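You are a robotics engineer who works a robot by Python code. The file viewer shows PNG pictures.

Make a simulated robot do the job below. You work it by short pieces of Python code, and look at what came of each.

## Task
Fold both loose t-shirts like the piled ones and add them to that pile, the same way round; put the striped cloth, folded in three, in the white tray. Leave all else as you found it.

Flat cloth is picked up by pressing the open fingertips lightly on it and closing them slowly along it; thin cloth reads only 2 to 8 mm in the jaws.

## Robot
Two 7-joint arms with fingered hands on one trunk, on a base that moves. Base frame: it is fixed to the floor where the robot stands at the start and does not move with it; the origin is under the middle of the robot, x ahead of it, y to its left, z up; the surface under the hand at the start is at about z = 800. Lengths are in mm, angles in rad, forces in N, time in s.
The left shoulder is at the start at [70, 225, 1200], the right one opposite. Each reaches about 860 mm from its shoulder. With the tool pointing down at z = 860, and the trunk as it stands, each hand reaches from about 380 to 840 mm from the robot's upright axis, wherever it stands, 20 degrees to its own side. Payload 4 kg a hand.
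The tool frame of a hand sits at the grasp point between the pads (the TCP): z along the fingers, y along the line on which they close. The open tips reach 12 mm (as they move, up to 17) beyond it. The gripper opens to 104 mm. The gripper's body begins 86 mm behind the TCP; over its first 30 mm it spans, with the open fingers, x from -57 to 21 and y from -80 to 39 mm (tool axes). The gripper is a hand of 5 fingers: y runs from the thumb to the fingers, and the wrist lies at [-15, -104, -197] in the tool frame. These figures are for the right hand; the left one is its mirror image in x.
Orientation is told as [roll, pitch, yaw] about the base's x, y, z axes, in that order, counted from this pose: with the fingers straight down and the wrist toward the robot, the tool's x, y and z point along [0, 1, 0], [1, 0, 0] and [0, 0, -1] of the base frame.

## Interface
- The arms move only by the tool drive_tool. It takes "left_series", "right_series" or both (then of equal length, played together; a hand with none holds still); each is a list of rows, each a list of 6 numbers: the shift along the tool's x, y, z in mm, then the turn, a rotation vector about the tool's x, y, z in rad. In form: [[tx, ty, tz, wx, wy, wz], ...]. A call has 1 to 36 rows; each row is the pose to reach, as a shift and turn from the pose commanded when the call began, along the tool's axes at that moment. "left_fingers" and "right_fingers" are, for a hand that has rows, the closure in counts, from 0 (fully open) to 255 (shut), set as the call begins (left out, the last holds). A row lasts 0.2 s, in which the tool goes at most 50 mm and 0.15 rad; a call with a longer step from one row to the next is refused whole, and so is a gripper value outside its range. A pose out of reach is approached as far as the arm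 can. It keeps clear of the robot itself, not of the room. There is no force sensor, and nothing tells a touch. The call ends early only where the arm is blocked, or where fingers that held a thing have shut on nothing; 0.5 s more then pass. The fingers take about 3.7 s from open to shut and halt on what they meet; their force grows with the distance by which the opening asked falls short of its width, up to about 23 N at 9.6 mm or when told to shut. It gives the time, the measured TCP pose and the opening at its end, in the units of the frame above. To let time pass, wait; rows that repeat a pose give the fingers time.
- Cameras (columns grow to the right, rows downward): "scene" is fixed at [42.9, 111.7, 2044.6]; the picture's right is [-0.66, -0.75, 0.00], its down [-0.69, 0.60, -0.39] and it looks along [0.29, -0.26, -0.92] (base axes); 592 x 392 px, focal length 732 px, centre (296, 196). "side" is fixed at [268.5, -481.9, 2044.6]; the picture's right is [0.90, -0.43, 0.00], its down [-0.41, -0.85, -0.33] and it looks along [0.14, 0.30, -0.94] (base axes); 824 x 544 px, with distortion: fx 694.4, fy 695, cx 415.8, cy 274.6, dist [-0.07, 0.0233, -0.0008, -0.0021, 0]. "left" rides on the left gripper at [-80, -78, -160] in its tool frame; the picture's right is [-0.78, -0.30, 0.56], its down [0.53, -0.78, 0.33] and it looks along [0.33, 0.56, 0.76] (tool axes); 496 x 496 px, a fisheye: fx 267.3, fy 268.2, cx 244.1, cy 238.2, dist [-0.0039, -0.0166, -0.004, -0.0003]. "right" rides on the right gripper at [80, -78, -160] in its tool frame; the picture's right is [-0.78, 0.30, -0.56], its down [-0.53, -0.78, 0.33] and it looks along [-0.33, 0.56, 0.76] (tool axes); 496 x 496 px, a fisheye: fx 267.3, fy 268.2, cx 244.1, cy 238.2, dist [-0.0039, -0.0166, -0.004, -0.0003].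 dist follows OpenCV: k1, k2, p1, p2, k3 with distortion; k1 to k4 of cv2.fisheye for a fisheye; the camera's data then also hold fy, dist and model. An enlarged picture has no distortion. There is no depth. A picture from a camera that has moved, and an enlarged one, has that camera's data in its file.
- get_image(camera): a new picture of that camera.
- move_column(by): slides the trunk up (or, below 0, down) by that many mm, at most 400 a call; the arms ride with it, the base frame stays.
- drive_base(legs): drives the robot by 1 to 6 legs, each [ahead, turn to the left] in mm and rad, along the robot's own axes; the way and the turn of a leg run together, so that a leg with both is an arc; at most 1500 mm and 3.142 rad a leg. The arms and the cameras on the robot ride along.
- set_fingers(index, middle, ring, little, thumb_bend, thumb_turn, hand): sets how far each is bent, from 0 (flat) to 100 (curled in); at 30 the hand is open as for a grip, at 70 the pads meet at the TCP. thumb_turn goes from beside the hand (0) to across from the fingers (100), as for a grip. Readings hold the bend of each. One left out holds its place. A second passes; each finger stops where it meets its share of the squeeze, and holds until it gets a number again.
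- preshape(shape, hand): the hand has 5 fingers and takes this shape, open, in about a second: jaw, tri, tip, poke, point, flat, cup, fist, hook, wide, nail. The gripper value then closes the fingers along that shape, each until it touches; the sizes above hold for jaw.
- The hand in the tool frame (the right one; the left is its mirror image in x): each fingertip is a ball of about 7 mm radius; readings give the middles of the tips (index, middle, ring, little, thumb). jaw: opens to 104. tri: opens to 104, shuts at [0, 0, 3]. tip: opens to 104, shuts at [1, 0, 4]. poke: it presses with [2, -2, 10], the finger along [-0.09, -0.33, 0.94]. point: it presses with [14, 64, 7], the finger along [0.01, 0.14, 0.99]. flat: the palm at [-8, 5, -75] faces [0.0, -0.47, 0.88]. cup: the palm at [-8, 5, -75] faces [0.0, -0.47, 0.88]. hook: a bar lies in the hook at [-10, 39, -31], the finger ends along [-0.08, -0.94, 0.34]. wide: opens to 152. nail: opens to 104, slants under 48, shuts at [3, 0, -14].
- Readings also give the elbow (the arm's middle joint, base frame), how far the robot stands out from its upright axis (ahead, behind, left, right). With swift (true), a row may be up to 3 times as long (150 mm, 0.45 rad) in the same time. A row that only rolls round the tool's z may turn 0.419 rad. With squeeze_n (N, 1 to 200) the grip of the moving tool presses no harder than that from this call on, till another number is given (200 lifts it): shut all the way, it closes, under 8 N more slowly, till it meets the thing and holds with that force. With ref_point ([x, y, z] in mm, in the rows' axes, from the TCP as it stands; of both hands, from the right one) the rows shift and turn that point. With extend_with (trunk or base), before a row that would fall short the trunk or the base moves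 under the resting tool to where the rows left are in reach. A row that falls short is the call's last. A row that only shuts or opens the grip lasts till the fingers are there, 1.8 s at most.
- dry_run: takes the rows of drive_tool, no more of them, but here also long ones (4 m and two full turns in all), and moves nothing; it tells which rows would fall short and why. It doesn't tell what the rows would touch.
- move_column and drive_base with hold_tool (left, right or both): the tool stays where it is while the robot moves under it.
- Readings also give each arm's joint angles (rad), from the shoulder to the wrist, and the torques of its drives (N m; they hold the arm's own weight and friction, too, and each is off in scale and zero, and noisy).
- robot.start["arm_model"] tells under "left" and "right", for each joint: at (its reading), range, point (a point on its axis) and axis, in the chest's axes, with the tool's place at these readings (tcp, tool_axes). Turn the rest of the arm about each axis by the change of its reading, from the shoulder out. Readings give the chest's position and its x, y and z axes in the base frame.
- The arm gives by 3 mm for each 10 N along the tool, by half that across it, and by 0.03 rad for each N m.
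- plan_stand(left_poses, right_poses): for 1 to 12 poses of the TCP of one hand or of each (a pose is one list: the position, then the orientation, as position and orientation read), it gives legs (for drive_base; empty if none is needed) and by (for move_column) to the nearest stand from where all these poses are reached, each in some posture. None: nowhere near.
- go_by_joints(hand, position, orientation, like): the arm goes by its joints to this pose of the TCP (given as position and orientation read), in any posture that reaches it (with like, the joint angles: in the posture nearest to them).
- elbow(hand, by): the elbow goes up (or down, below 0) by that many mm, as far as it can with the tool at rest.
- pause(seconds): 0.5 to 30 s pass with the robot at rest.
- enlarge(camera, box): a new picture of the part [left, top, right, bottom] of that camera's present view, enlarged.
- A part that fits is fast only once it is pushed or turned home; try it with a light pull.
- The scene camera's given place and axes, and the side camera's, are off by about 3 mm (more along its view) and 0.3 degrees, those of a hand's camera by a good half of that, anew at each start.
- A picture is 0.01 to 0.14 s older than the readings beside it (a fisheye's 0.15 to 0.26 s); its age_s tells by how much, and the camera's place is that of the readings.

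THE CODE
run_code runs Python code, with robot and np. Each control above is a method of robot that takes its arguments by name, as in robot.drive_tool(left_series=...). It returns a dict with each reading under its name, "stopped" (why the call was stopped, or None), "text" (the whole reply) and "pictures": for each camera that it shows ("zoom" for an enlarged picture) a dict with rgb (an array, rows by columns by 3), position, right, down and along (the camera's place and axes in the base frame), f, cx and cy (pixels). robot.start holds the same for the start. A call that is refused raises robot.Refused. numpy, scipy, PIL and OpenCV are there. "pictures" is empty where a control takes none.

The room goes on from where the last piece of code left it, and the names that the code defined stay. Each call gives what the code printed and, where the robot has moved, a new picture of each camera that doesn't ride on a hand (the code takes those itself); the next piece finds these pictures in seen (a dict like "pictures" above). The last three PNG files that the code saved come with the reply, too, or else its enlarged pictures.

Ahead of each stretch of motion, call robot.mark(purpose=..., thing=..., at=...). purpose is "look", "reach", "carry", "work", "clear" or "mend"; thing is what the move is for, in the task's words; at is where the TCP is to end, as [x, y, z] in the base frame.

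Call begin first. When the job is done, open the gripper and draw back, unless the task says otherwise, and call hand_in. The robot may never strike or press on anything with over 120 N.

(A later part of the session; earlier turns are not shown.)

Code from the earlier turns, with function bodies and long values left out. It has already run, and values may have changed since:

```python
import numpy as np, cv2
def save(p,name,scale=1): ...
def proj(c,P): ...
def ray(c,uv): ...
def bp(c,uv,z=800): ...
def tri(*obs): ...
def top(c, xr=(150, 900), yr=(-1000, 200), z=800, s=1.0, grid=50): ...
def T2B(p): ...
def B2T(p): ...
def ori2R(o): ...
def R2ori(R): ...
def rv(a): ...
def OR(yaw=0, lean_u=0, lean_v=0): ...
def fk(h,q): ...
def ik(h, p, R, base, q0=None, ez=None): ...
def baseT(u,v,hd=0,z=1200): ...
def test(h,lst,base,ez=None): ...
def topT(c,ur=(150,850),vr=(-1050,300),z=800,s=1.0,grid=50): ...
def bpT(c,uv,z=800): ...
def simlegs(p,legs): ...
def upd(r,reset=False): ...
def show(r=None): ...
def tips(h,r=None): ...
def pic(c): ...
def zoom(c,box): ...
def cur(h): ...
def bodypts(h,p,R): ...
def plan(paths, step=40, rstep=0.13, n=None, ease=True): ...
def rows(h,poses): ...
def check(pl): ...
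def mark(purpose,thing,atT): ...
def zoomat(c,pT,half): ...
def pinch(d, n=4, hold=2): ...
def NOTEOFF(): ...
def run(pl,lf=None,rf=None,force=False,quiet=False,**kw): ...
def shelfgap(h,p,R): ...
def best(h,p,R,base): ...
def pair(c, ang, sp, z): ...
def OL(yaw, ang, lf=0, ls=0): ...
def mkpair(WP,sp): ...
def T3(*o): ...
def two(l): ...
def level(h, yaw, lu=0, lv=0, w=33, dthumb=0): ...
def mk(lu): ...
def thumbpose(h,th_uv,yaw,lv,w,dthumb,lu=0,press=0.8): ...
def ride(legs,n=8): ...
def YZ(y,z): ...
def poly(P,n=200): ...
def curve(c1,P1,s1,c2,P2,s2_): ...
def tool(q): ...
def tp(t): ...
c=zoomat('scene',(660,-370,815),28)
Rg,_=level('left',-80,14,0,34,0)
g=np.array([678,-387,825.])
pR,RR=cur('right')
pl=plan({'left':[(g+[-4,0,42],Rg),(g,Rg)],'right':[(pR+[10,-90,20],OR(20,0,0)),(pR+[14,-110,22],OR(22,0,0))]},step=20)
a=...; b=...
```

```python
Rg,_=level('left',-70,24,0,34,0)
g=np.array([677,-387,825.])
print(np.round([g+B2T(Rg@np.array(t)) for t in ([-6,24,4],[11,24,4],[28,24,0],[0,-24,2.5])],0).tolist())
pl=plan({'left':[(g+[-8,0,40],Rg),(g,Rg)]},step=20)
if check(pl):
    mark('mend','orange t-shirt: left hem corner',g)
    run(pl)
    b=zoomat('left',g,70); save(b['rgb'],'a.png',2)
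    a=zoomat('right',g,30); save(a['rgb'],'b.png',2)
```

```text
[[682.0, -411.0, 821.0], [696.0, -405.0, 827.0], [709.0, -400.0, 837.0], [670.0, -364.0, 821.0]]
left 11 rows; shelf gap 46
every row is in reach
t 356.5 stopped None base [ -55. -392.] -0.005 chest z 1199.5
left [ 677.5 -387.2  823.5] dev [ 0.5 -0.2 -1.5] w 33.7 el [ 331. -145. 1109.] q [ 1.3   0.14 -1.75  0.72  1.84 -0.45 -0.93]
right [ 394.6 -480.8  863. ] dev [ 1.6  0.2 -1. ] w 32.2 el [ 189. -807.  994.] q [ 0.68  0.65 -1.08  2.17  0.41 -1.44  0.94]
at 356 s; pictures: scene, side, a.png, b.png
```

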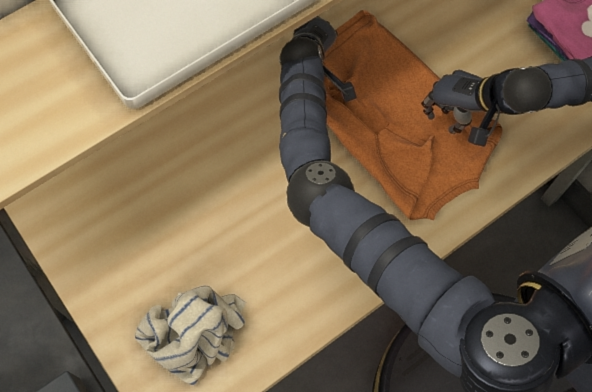

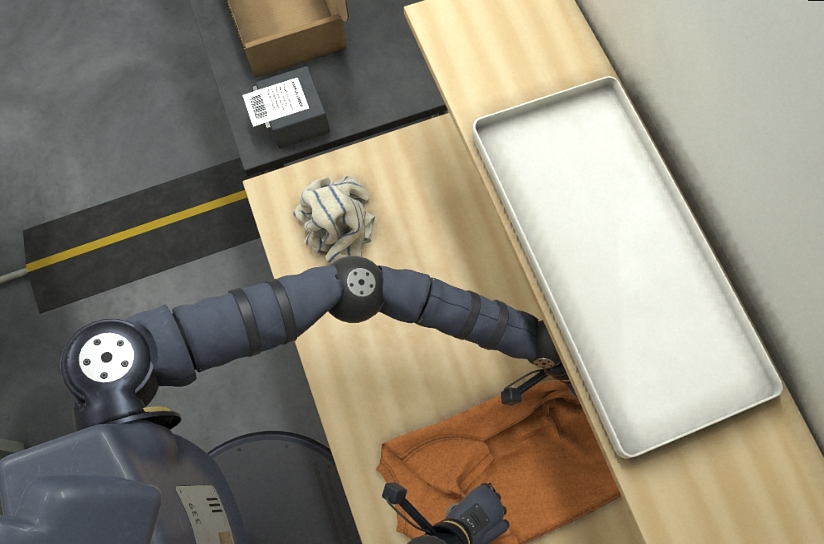

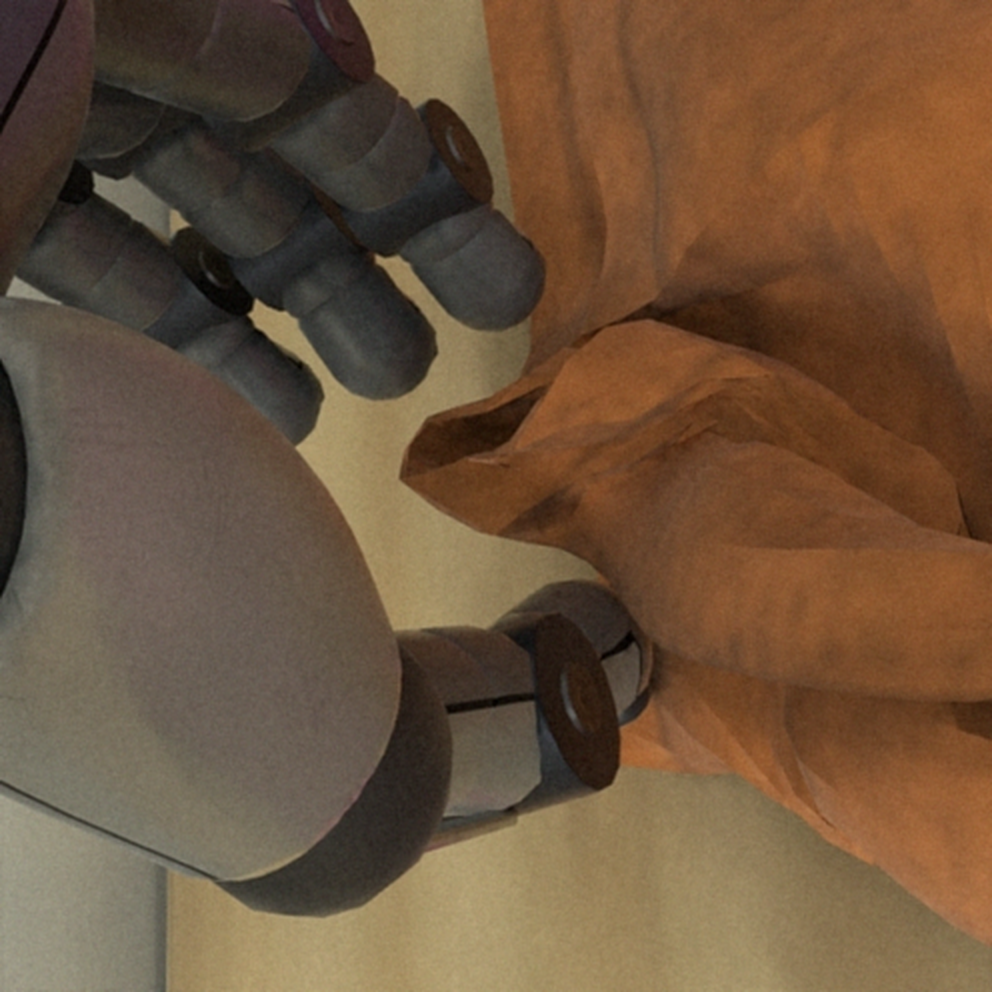

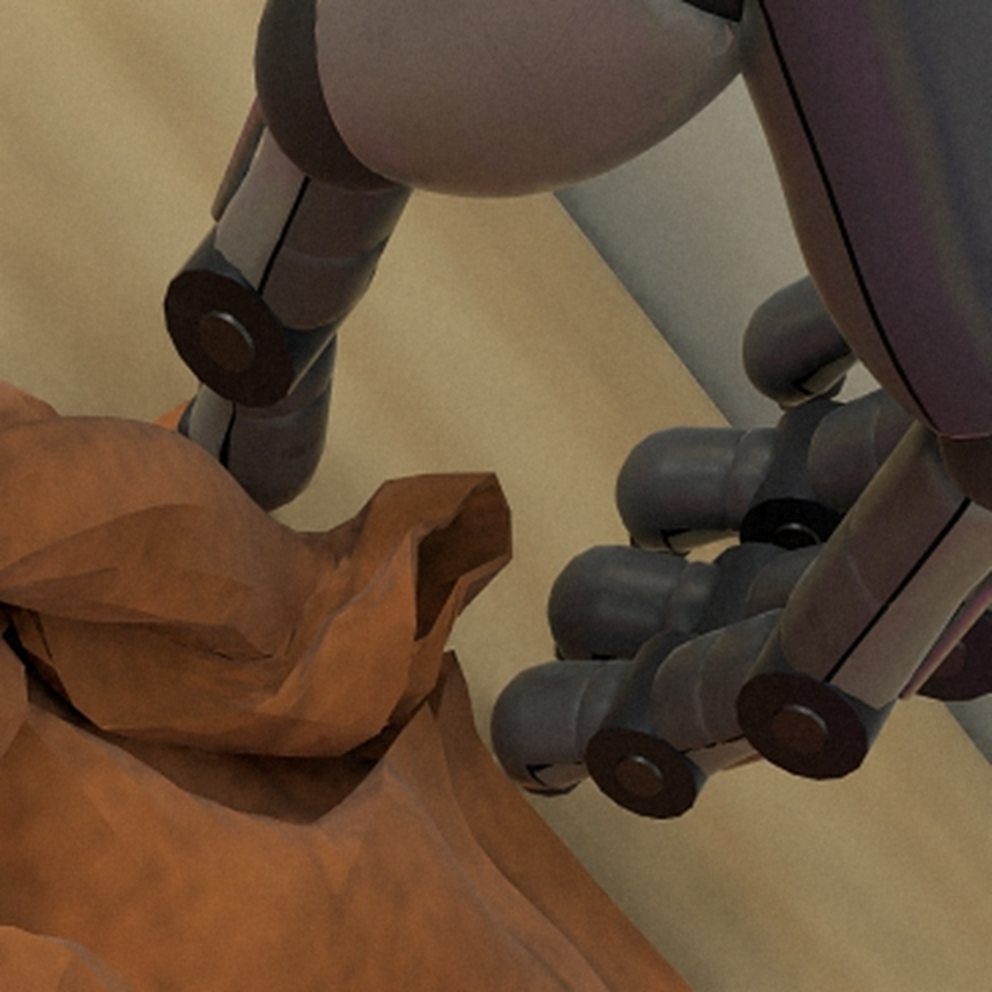

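```python
pinch({'left':(-2,0,3)},n=3,hold=3)
pl=plan({'left':[((677,-365,858),Rg),((679,-315,870),OR(-70,24,-8)),((680,-280,858),OR(-70,24,-10))]},step=20)
if check(pl):
    run(pl)
    b=zoomat('left',(660,-330,825),110); save(b['rgb'],'a.png',2)
    a=zoomat('right',(630,-330,825),65); save(a['rgb'],'b.png',2)
```

```text
t 358.2 stopped None base [ -55. -392.] -0.005 chest z 1199.5
left [ 675.9 -387.2  826.4] dev [ 0.9 -0.2 -1.6] w 0.0 el [ 332. -141. 1112.] q [ 1.31  0.15 -1.77  0.75  1.83 -0.44 -0.9 ]
right [ 394.6 -480.8  862.9] dev [ 1.6  0.2 -1.1] w 32.2 el [ 189. -807.  994.] q [ 0.68  0.65 -1.08  2.17  0.41 -1.44  0.94]
left 8 rows; shelf gap 53
every row is in reach
t 360.5 stopped None base [ -55. -392.] -0.005 chest z 1200.3
left [ 681.2 -280.4  856.3] dev [ 1.2 -0.4 -1.7] w 0.0 el [ 299.  -51. 1081.] q [ 1.16  0.43 -1.34  0.81  2.14 -0.63 -1.49]
right [ 394.6 -480.9  862.9] dev [ 1.6  0.1 -1.1] w 32.2 el [ 189. -807.  995.] q [ 0.68  0.65 -1.08  2.17  0.41 -1.44  0.94]
at 361 s; pictures: scene, side, a.png, b.png
```

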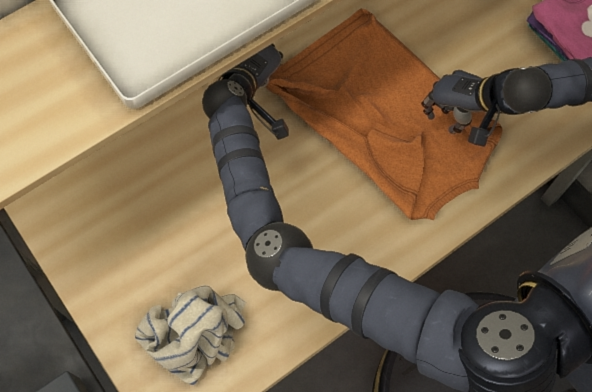

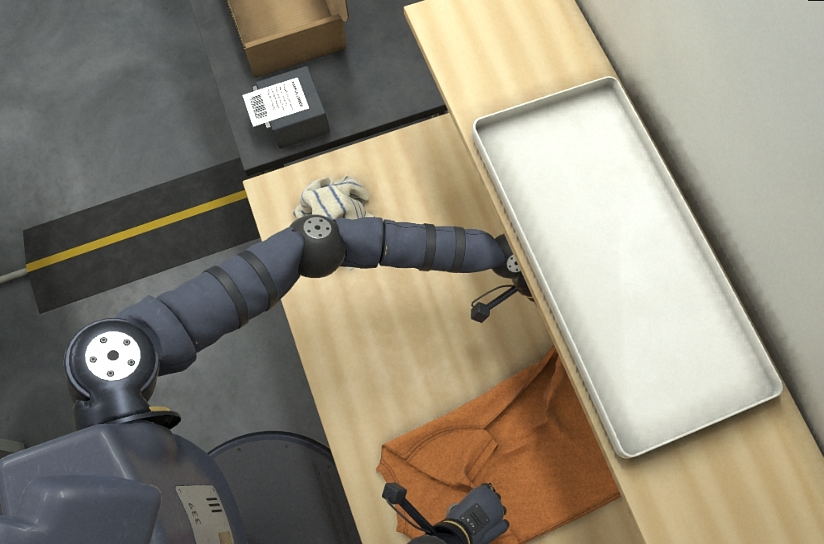

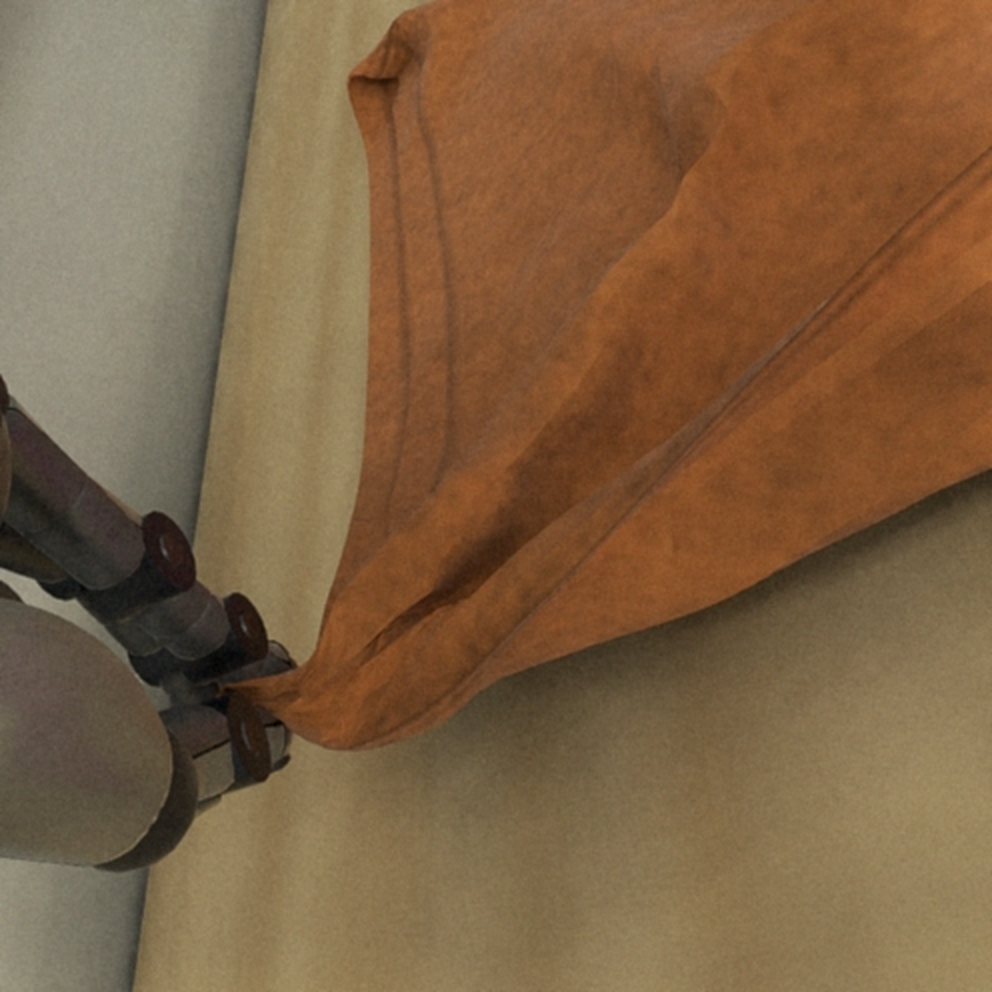

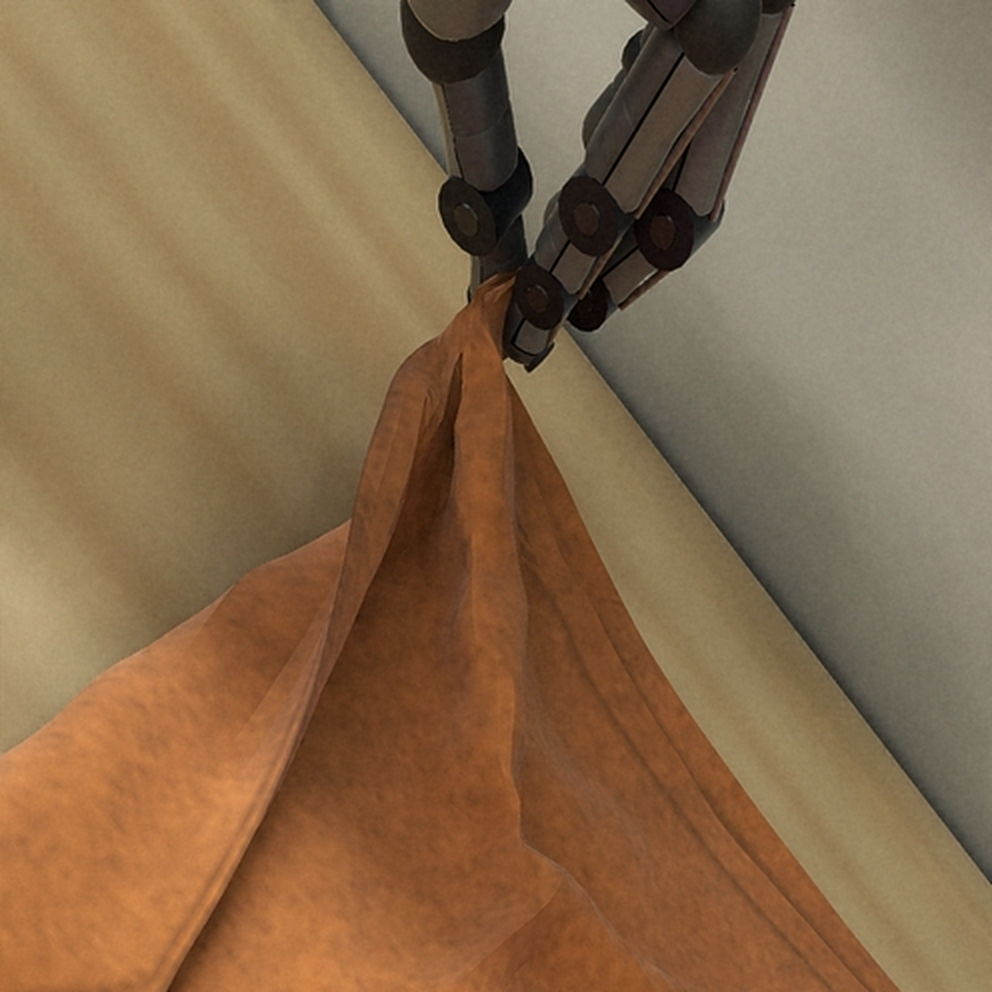

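```python
pl=plan({'left':[((682,-305,876),OR(-68,24,-2)),((683,-338,876),OR(-64,25,10)),((684,-368,855),OR(-60,26,22)),((684,-384,829),OR(-58,27,28))]},step=16)
if check(pl):
    mark('work','orange t-shirt: fold the left side in',(684,-384,829))
    run(pl)
    b=zoomat('left',(660,-360,820),110); save(b['rgb'],'a.png',2)
    a=zoomat('right',(630,-350,820),65); save(a['rgb'],'b.png',2)
    c=zoomat('scene',(640,-370,815),40); save(c['rgb'],'c.png',1.6)
```

```text
left 10 rows; shelf gap 35
every row is in reach
t 362.9 stopped None base [ -55. -392.] -0.005 chest z 1199.5
left [ 685.  -384.   827.2] dev [ 1.  -0.  -1.8] w 0.0 el [ 337. -197. 1135.] q [ 1.4  -0.02 -2.05  0.76  1.03 -0.59  0.09]
right [ 394.7 -480.7  863. ] dev [ 1.7  0.3 -1. ] w 32.2 el [ 189. -807.  994.] q [ 0.68  0.65 -1.08  2.17  0.41 -1.44  0.94]
at 363 s; pictures: scene, side, a.png, b.png, c.png
```

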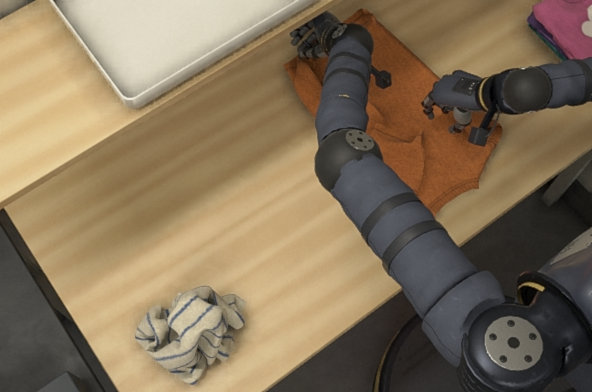

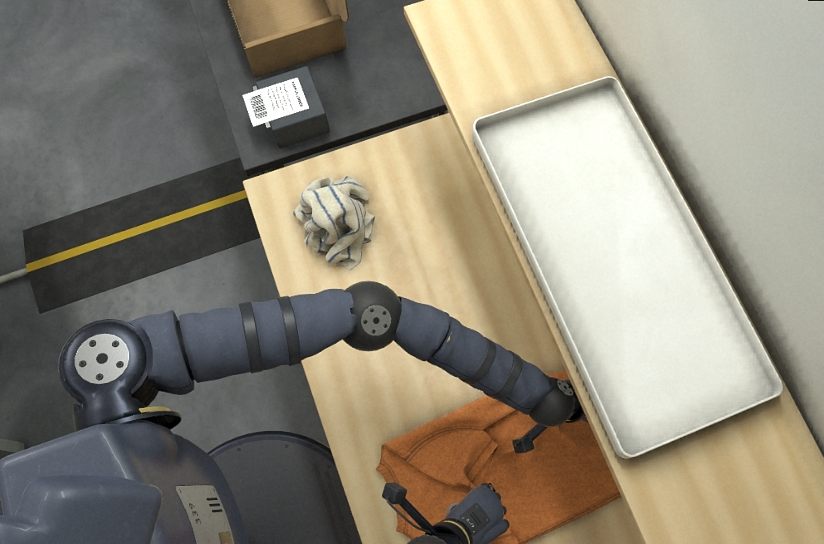

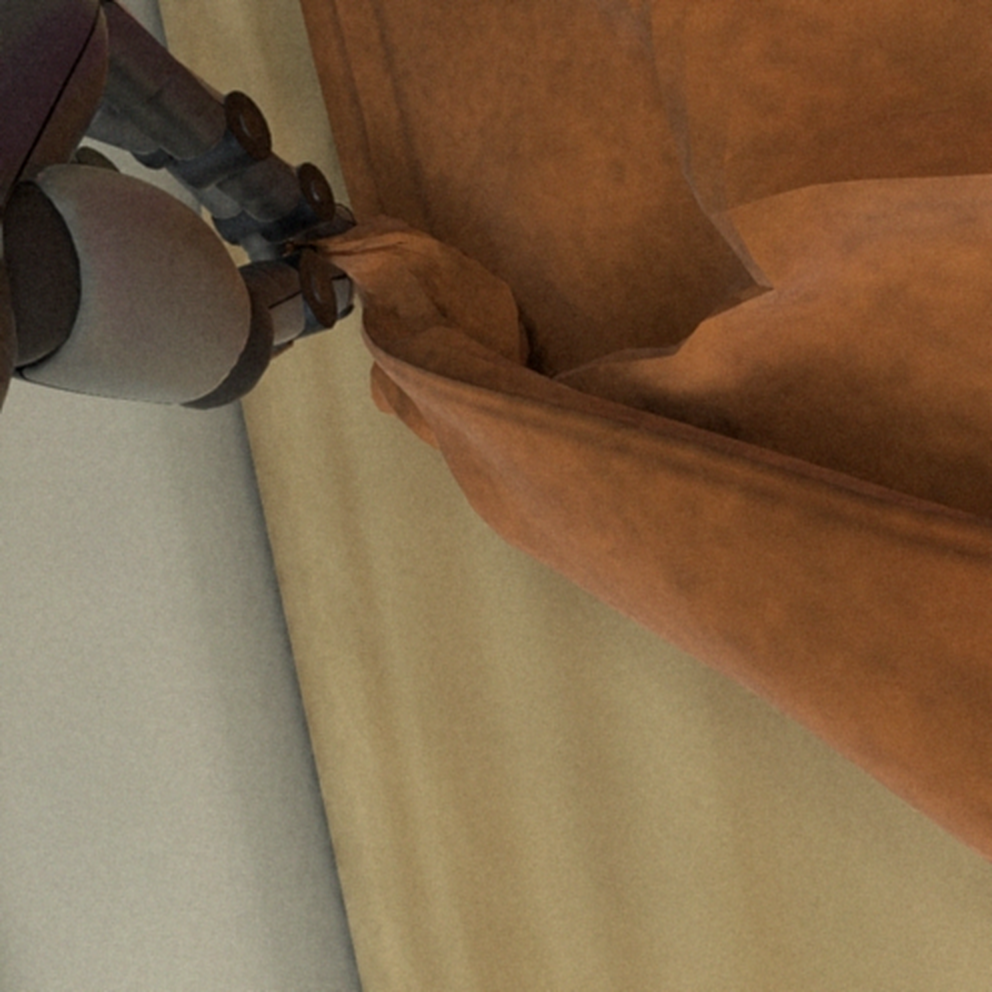

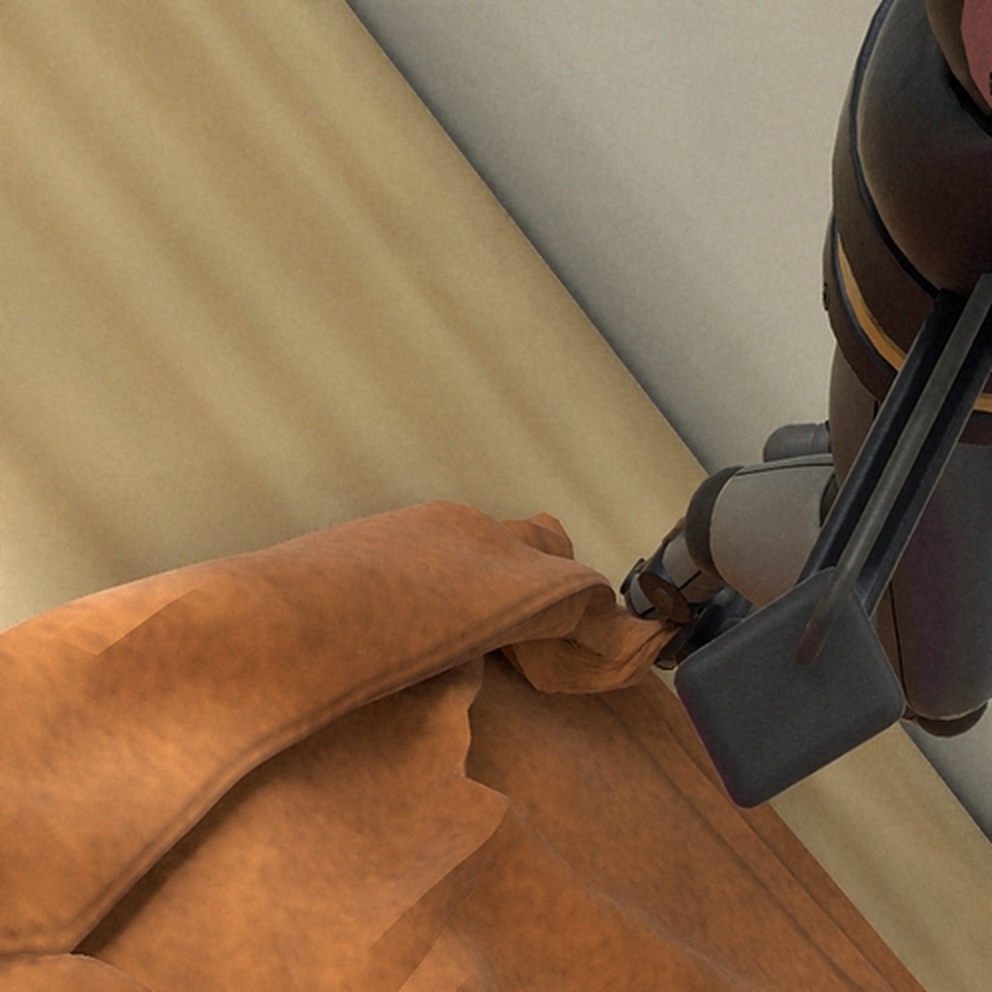

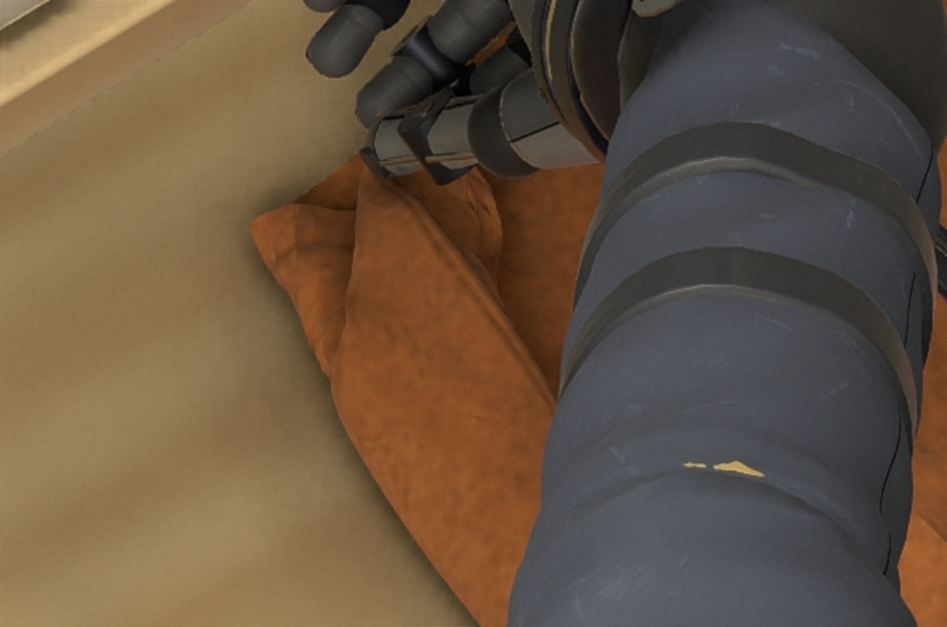

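```python
pL,RL=cur('left')
pl={'left':[(pL+d,RL) for d in np.array([(1,-2,-2),(2,-4,-3),(3,-5,-2),(3,-6,3),(0,-8,14),(-8,-10,32)])]}
if check(pl):
    mark('clear','orange t-shirt',pL+[-8,-10,32])
    run(pl,lf=177)
    b=zoomat('left',(660,-360,820),100); save(b['rgb'],'a.png',2)
    a=zoomat('right',(630,-350,820),65); save(a['rgb'],'b.png',2)
    l=pic('left'); save(topT(l,(560,760),(-600,-300),808,3,20),'c.png',1)
```

```text
left 6 rows; shelf gap 52
every row is in reach
t 364.7 stopped None base [ -55. -392.] -0.005 chest z 1199.6
left [ 677.3 -393.2  859.9] dev [ 1.3  0.8 -1.1] w 31.6 el [ 339. -180. 1141.] q [ 1.41  0.03 -1.87  0.88  0.91 -0.72  0.07]
right [ 394.6 -480.9  862.8] dev [ 1.6  0.1 -1.2] w 32.2 el [ 189. -807.  994.] q [ 0.68  0.65 -1.08  2.17  0.41 -1.44  0.94]
at 365 s; pictures: scene, side, a.png, b.png, c.png
```

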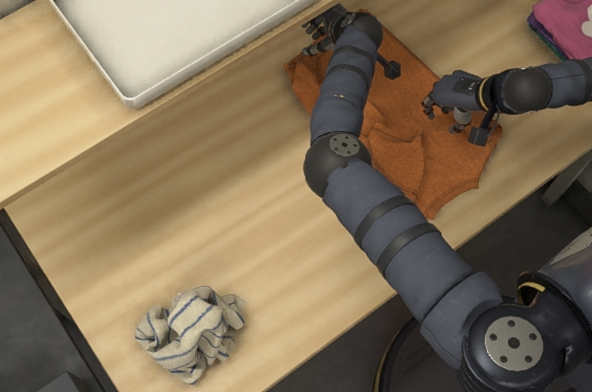

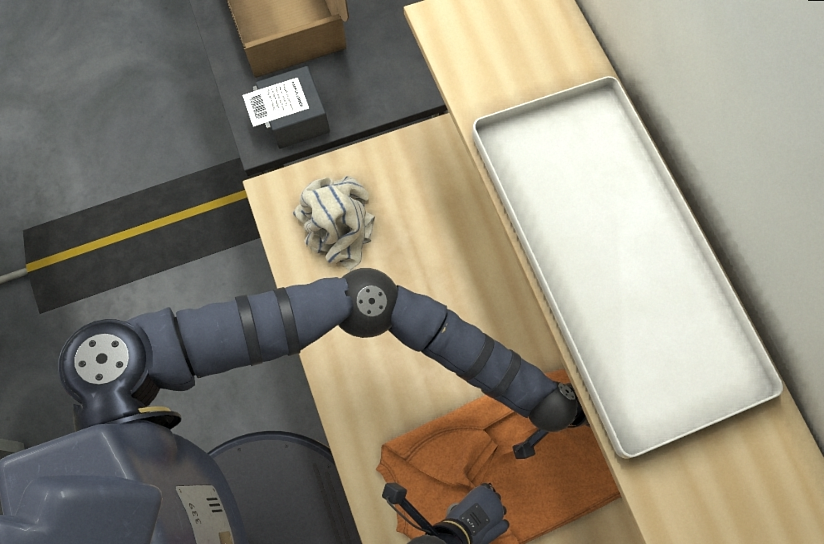

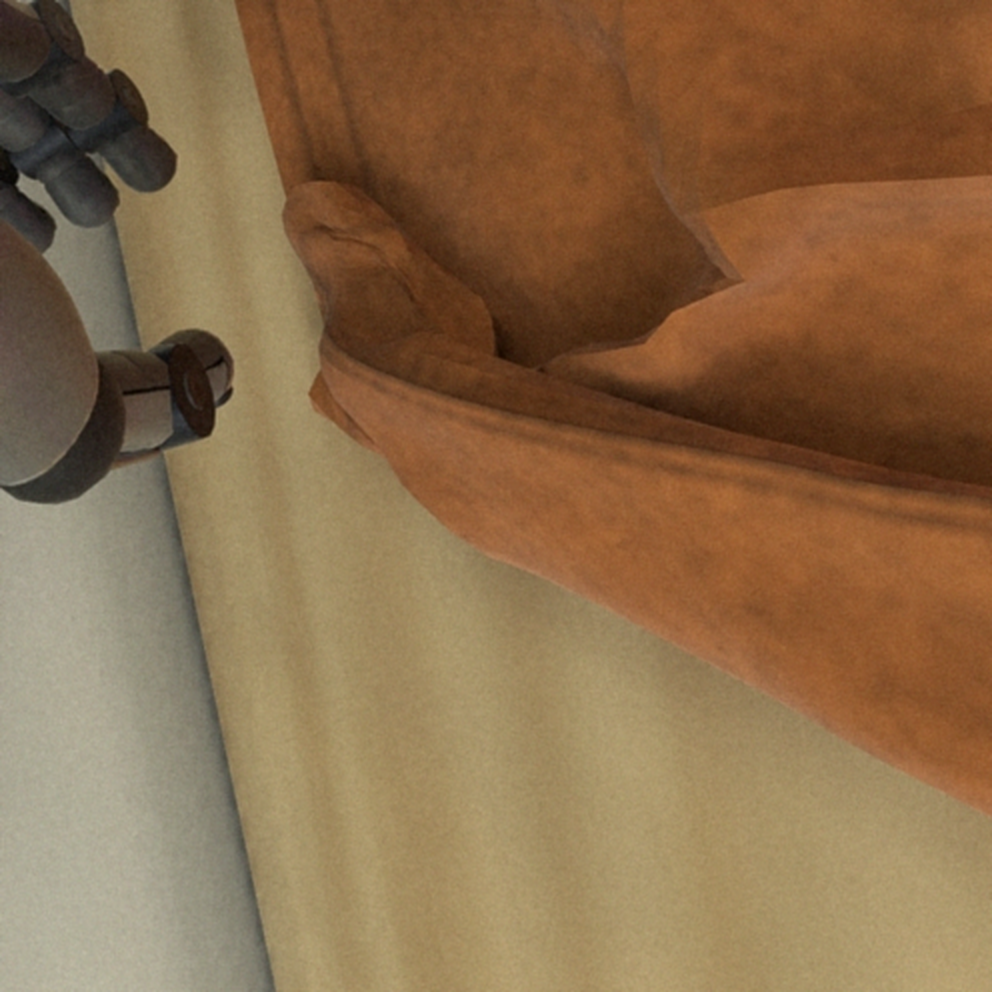

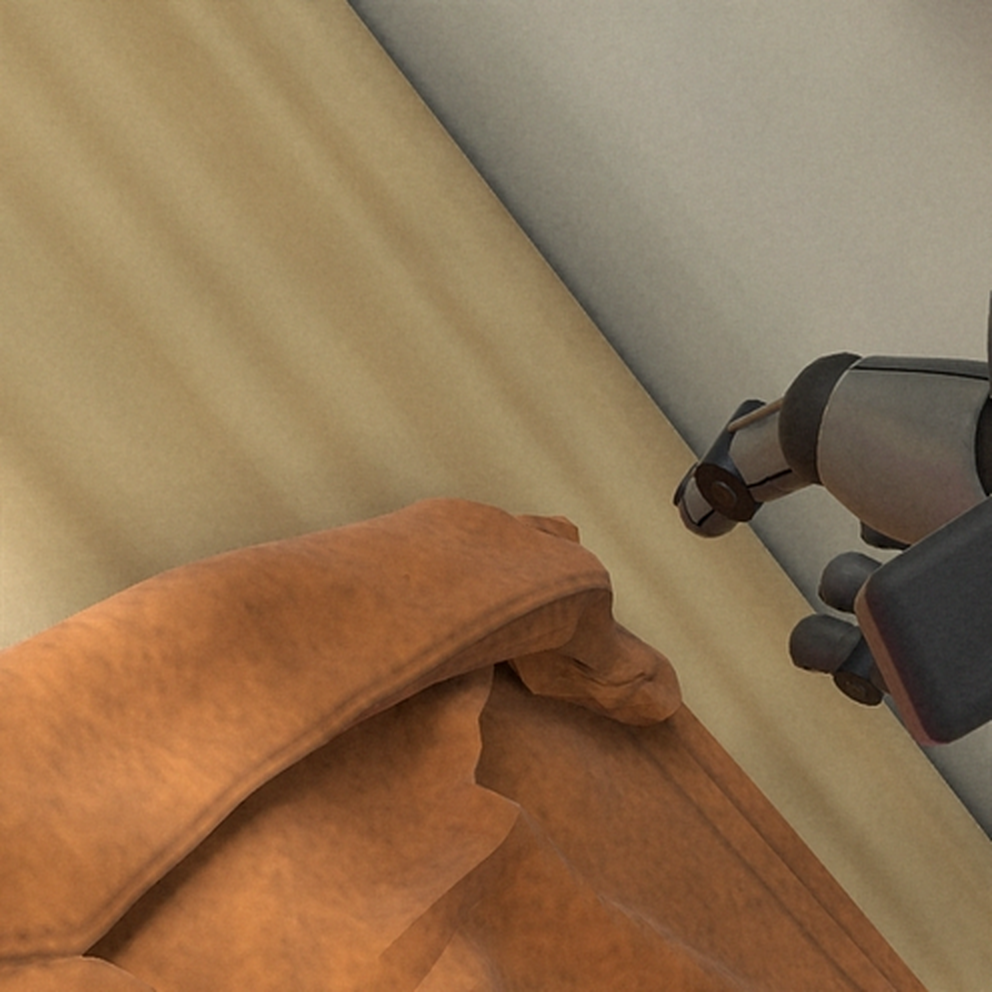

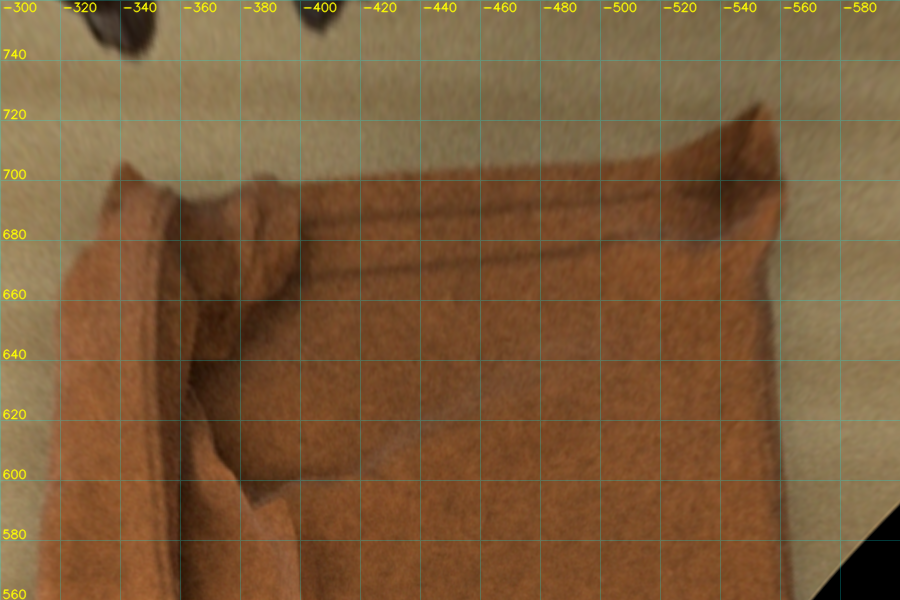

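```python
P={'left':[((600,-385,890),OR(-45,18,12)),((480,-420,895),OR(-30,8,0)),((385,-520,875),OR(-22,0,0))],
   'right':[((460,-590,890),OR(35,6,0)),((590,-620,890),OR(50,18,0)),((672,-570,872),OR(62,26,0))]}
pl=plan(P,step=38)
if check(pl):
    mark('reach','orange t-shirt: right sleeve and hem corner',(365,-548,820))
    run(pl)
    b=zoomat('left',(375,-555,815),80); save(b['rgb'],'a.png',2)
    a=zoomat('right',(690,-545,815),70); save(a['rgb'],'b.png',2)
    c=zoomat('scene',(680,-540,815),25); b2=zoomat('left',(690,-545,815),25)
    save(np.hstack([cv2.resize(c['rgb'],(888,588)),cv2.resize(b2['rgb'],(588,588))]),'c.png',1)
```

```text
left 13 rows; shelf gap 40
right 13 rows; shelf gap 47
hand gap 44
every row is in reach
t 367.6 stopped None base [ -55. -392.] -0.005 chest z 1199.3
left [ 386.  -520.2  874.1] dev [ 1.  -0.2 -0.9] w 31.6 el [ 323. -158. 1083.] q [ 1.22  0.1  -1.64  1.8   0.56 -1.42  1.4 ]
right [ 673.8 -569.8  870.5] dev [ 1.8  0.2 -1.5] w 32.2 el [ 263. -773. 1052.] q [ 1.01  0.53 -1.01  1.07  1.45 -0.68 -1.03]
at 368 s; pictures: scene, side, a.png, b.png, c.png
```

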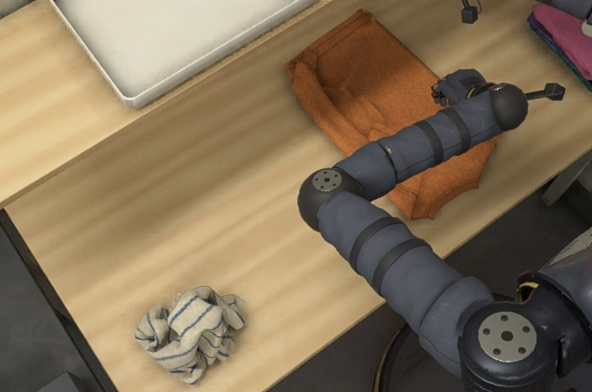

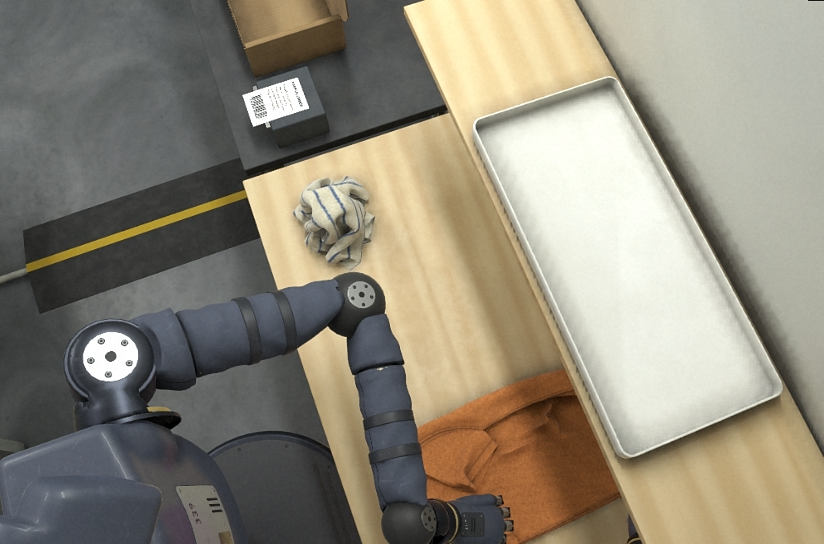

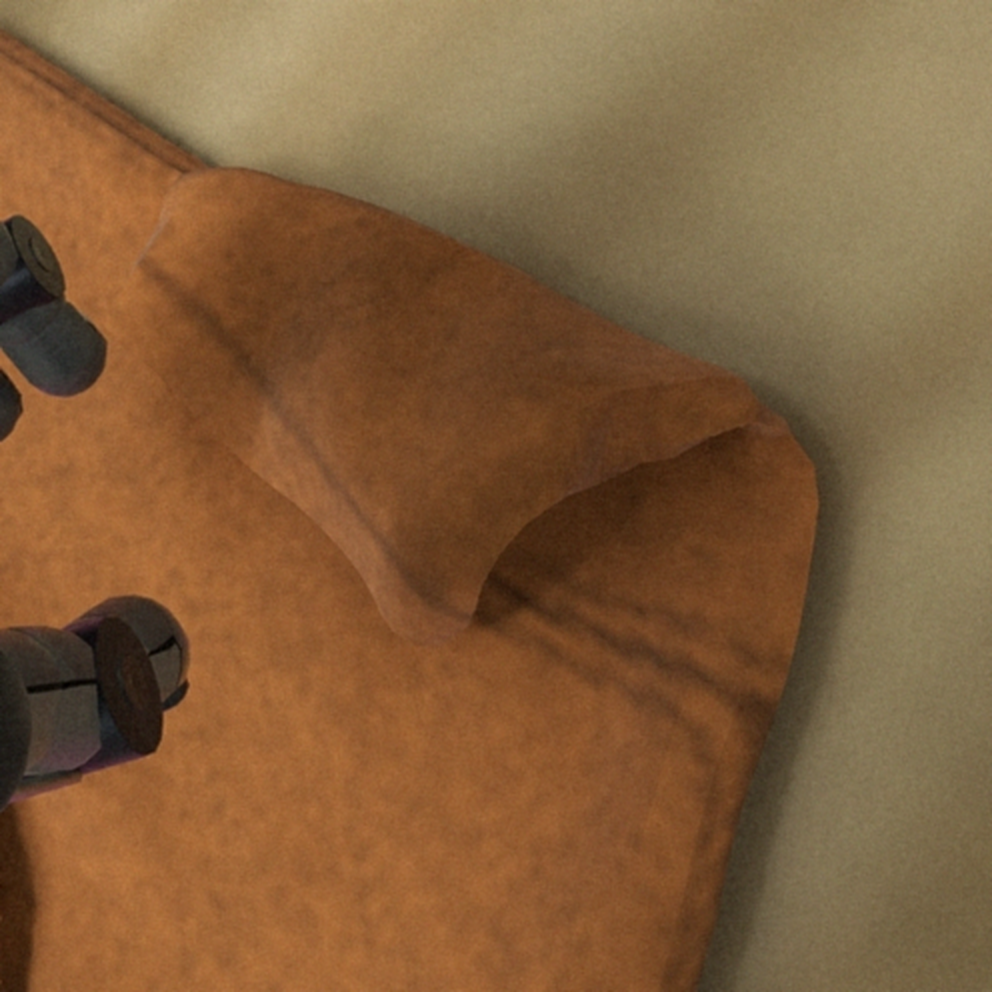

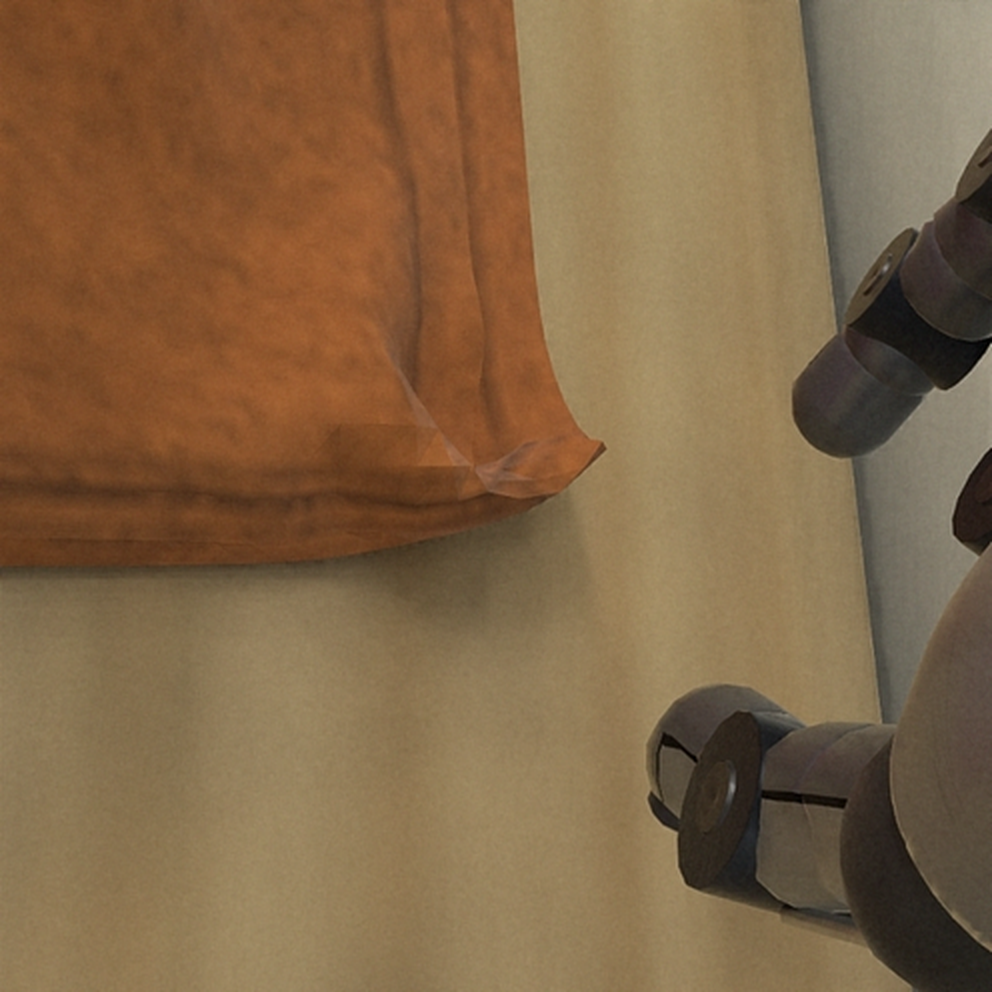

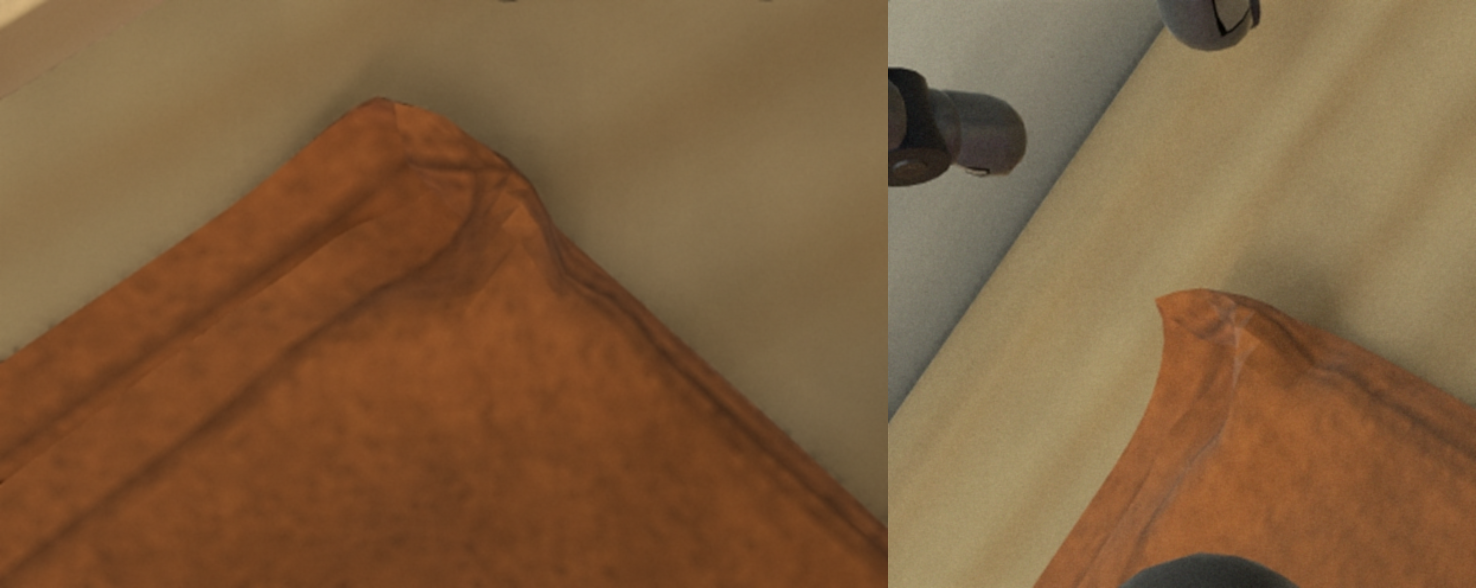

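```python
sb=588/b2['rgb'].shape[0]; sc_=888/c['rgb'].shape[1]
print('tip',T3((a,(605,447),2),(b2,(1156-888,298),sb)),T3((a,(605,447),2),(c,(372,99),sc_)))
print('seam',T3((a,(478,470),2),(b2,(1240-888,322),sb)),T3((a,(478,470),2),(c,(520,207),sc_)))
print([np.round(bpT(a,np.array(q)/2,803)[:2]).tolist() for q in ((300,562),(0,565),(535,280),(515,0))])
zc2=zoomat('scene',(400,-560,810),40)
print('cuff corner',np.round(bpT(b,np.array((465,632))/2,808)),np.round(bpT(b,np.array((465,632))/2,815)))
save(topT(b,(300,480),(-620,-490),815,5,10),'a.png',1)
save(topT(a,(640,740),(-590,-490),812,8,10),'b.png',1)
s=pic('side'); sc=pic('scene')
save(np.hstack([topT(s,(220,760),(-650,-200),806,1.6),topT(sc,(220,760),(-650,-200),806,1.6)]),'top.png',1)
```

```text
tip (array([ 697.4, -542.2,  820.8]), [0.2, 0.2]) (array([ 706.4, -542.3,  818.7]), [4.3, 4.3])
seam (array([ 673.9, -548.6,  817. ]), [0.8, 0.8]) (array([ 674.1, -549.7,  820.4]), [2.4, 2.4])
[[657.0, -559.0], [616.0, -563.0], [705.0, -510.0], [703.0, -461.0]]
cuff corner [ 353. -536.  808.] [ 351. -537.  815.]
at 368 s; pictures: a.png, b.png, top.png
```

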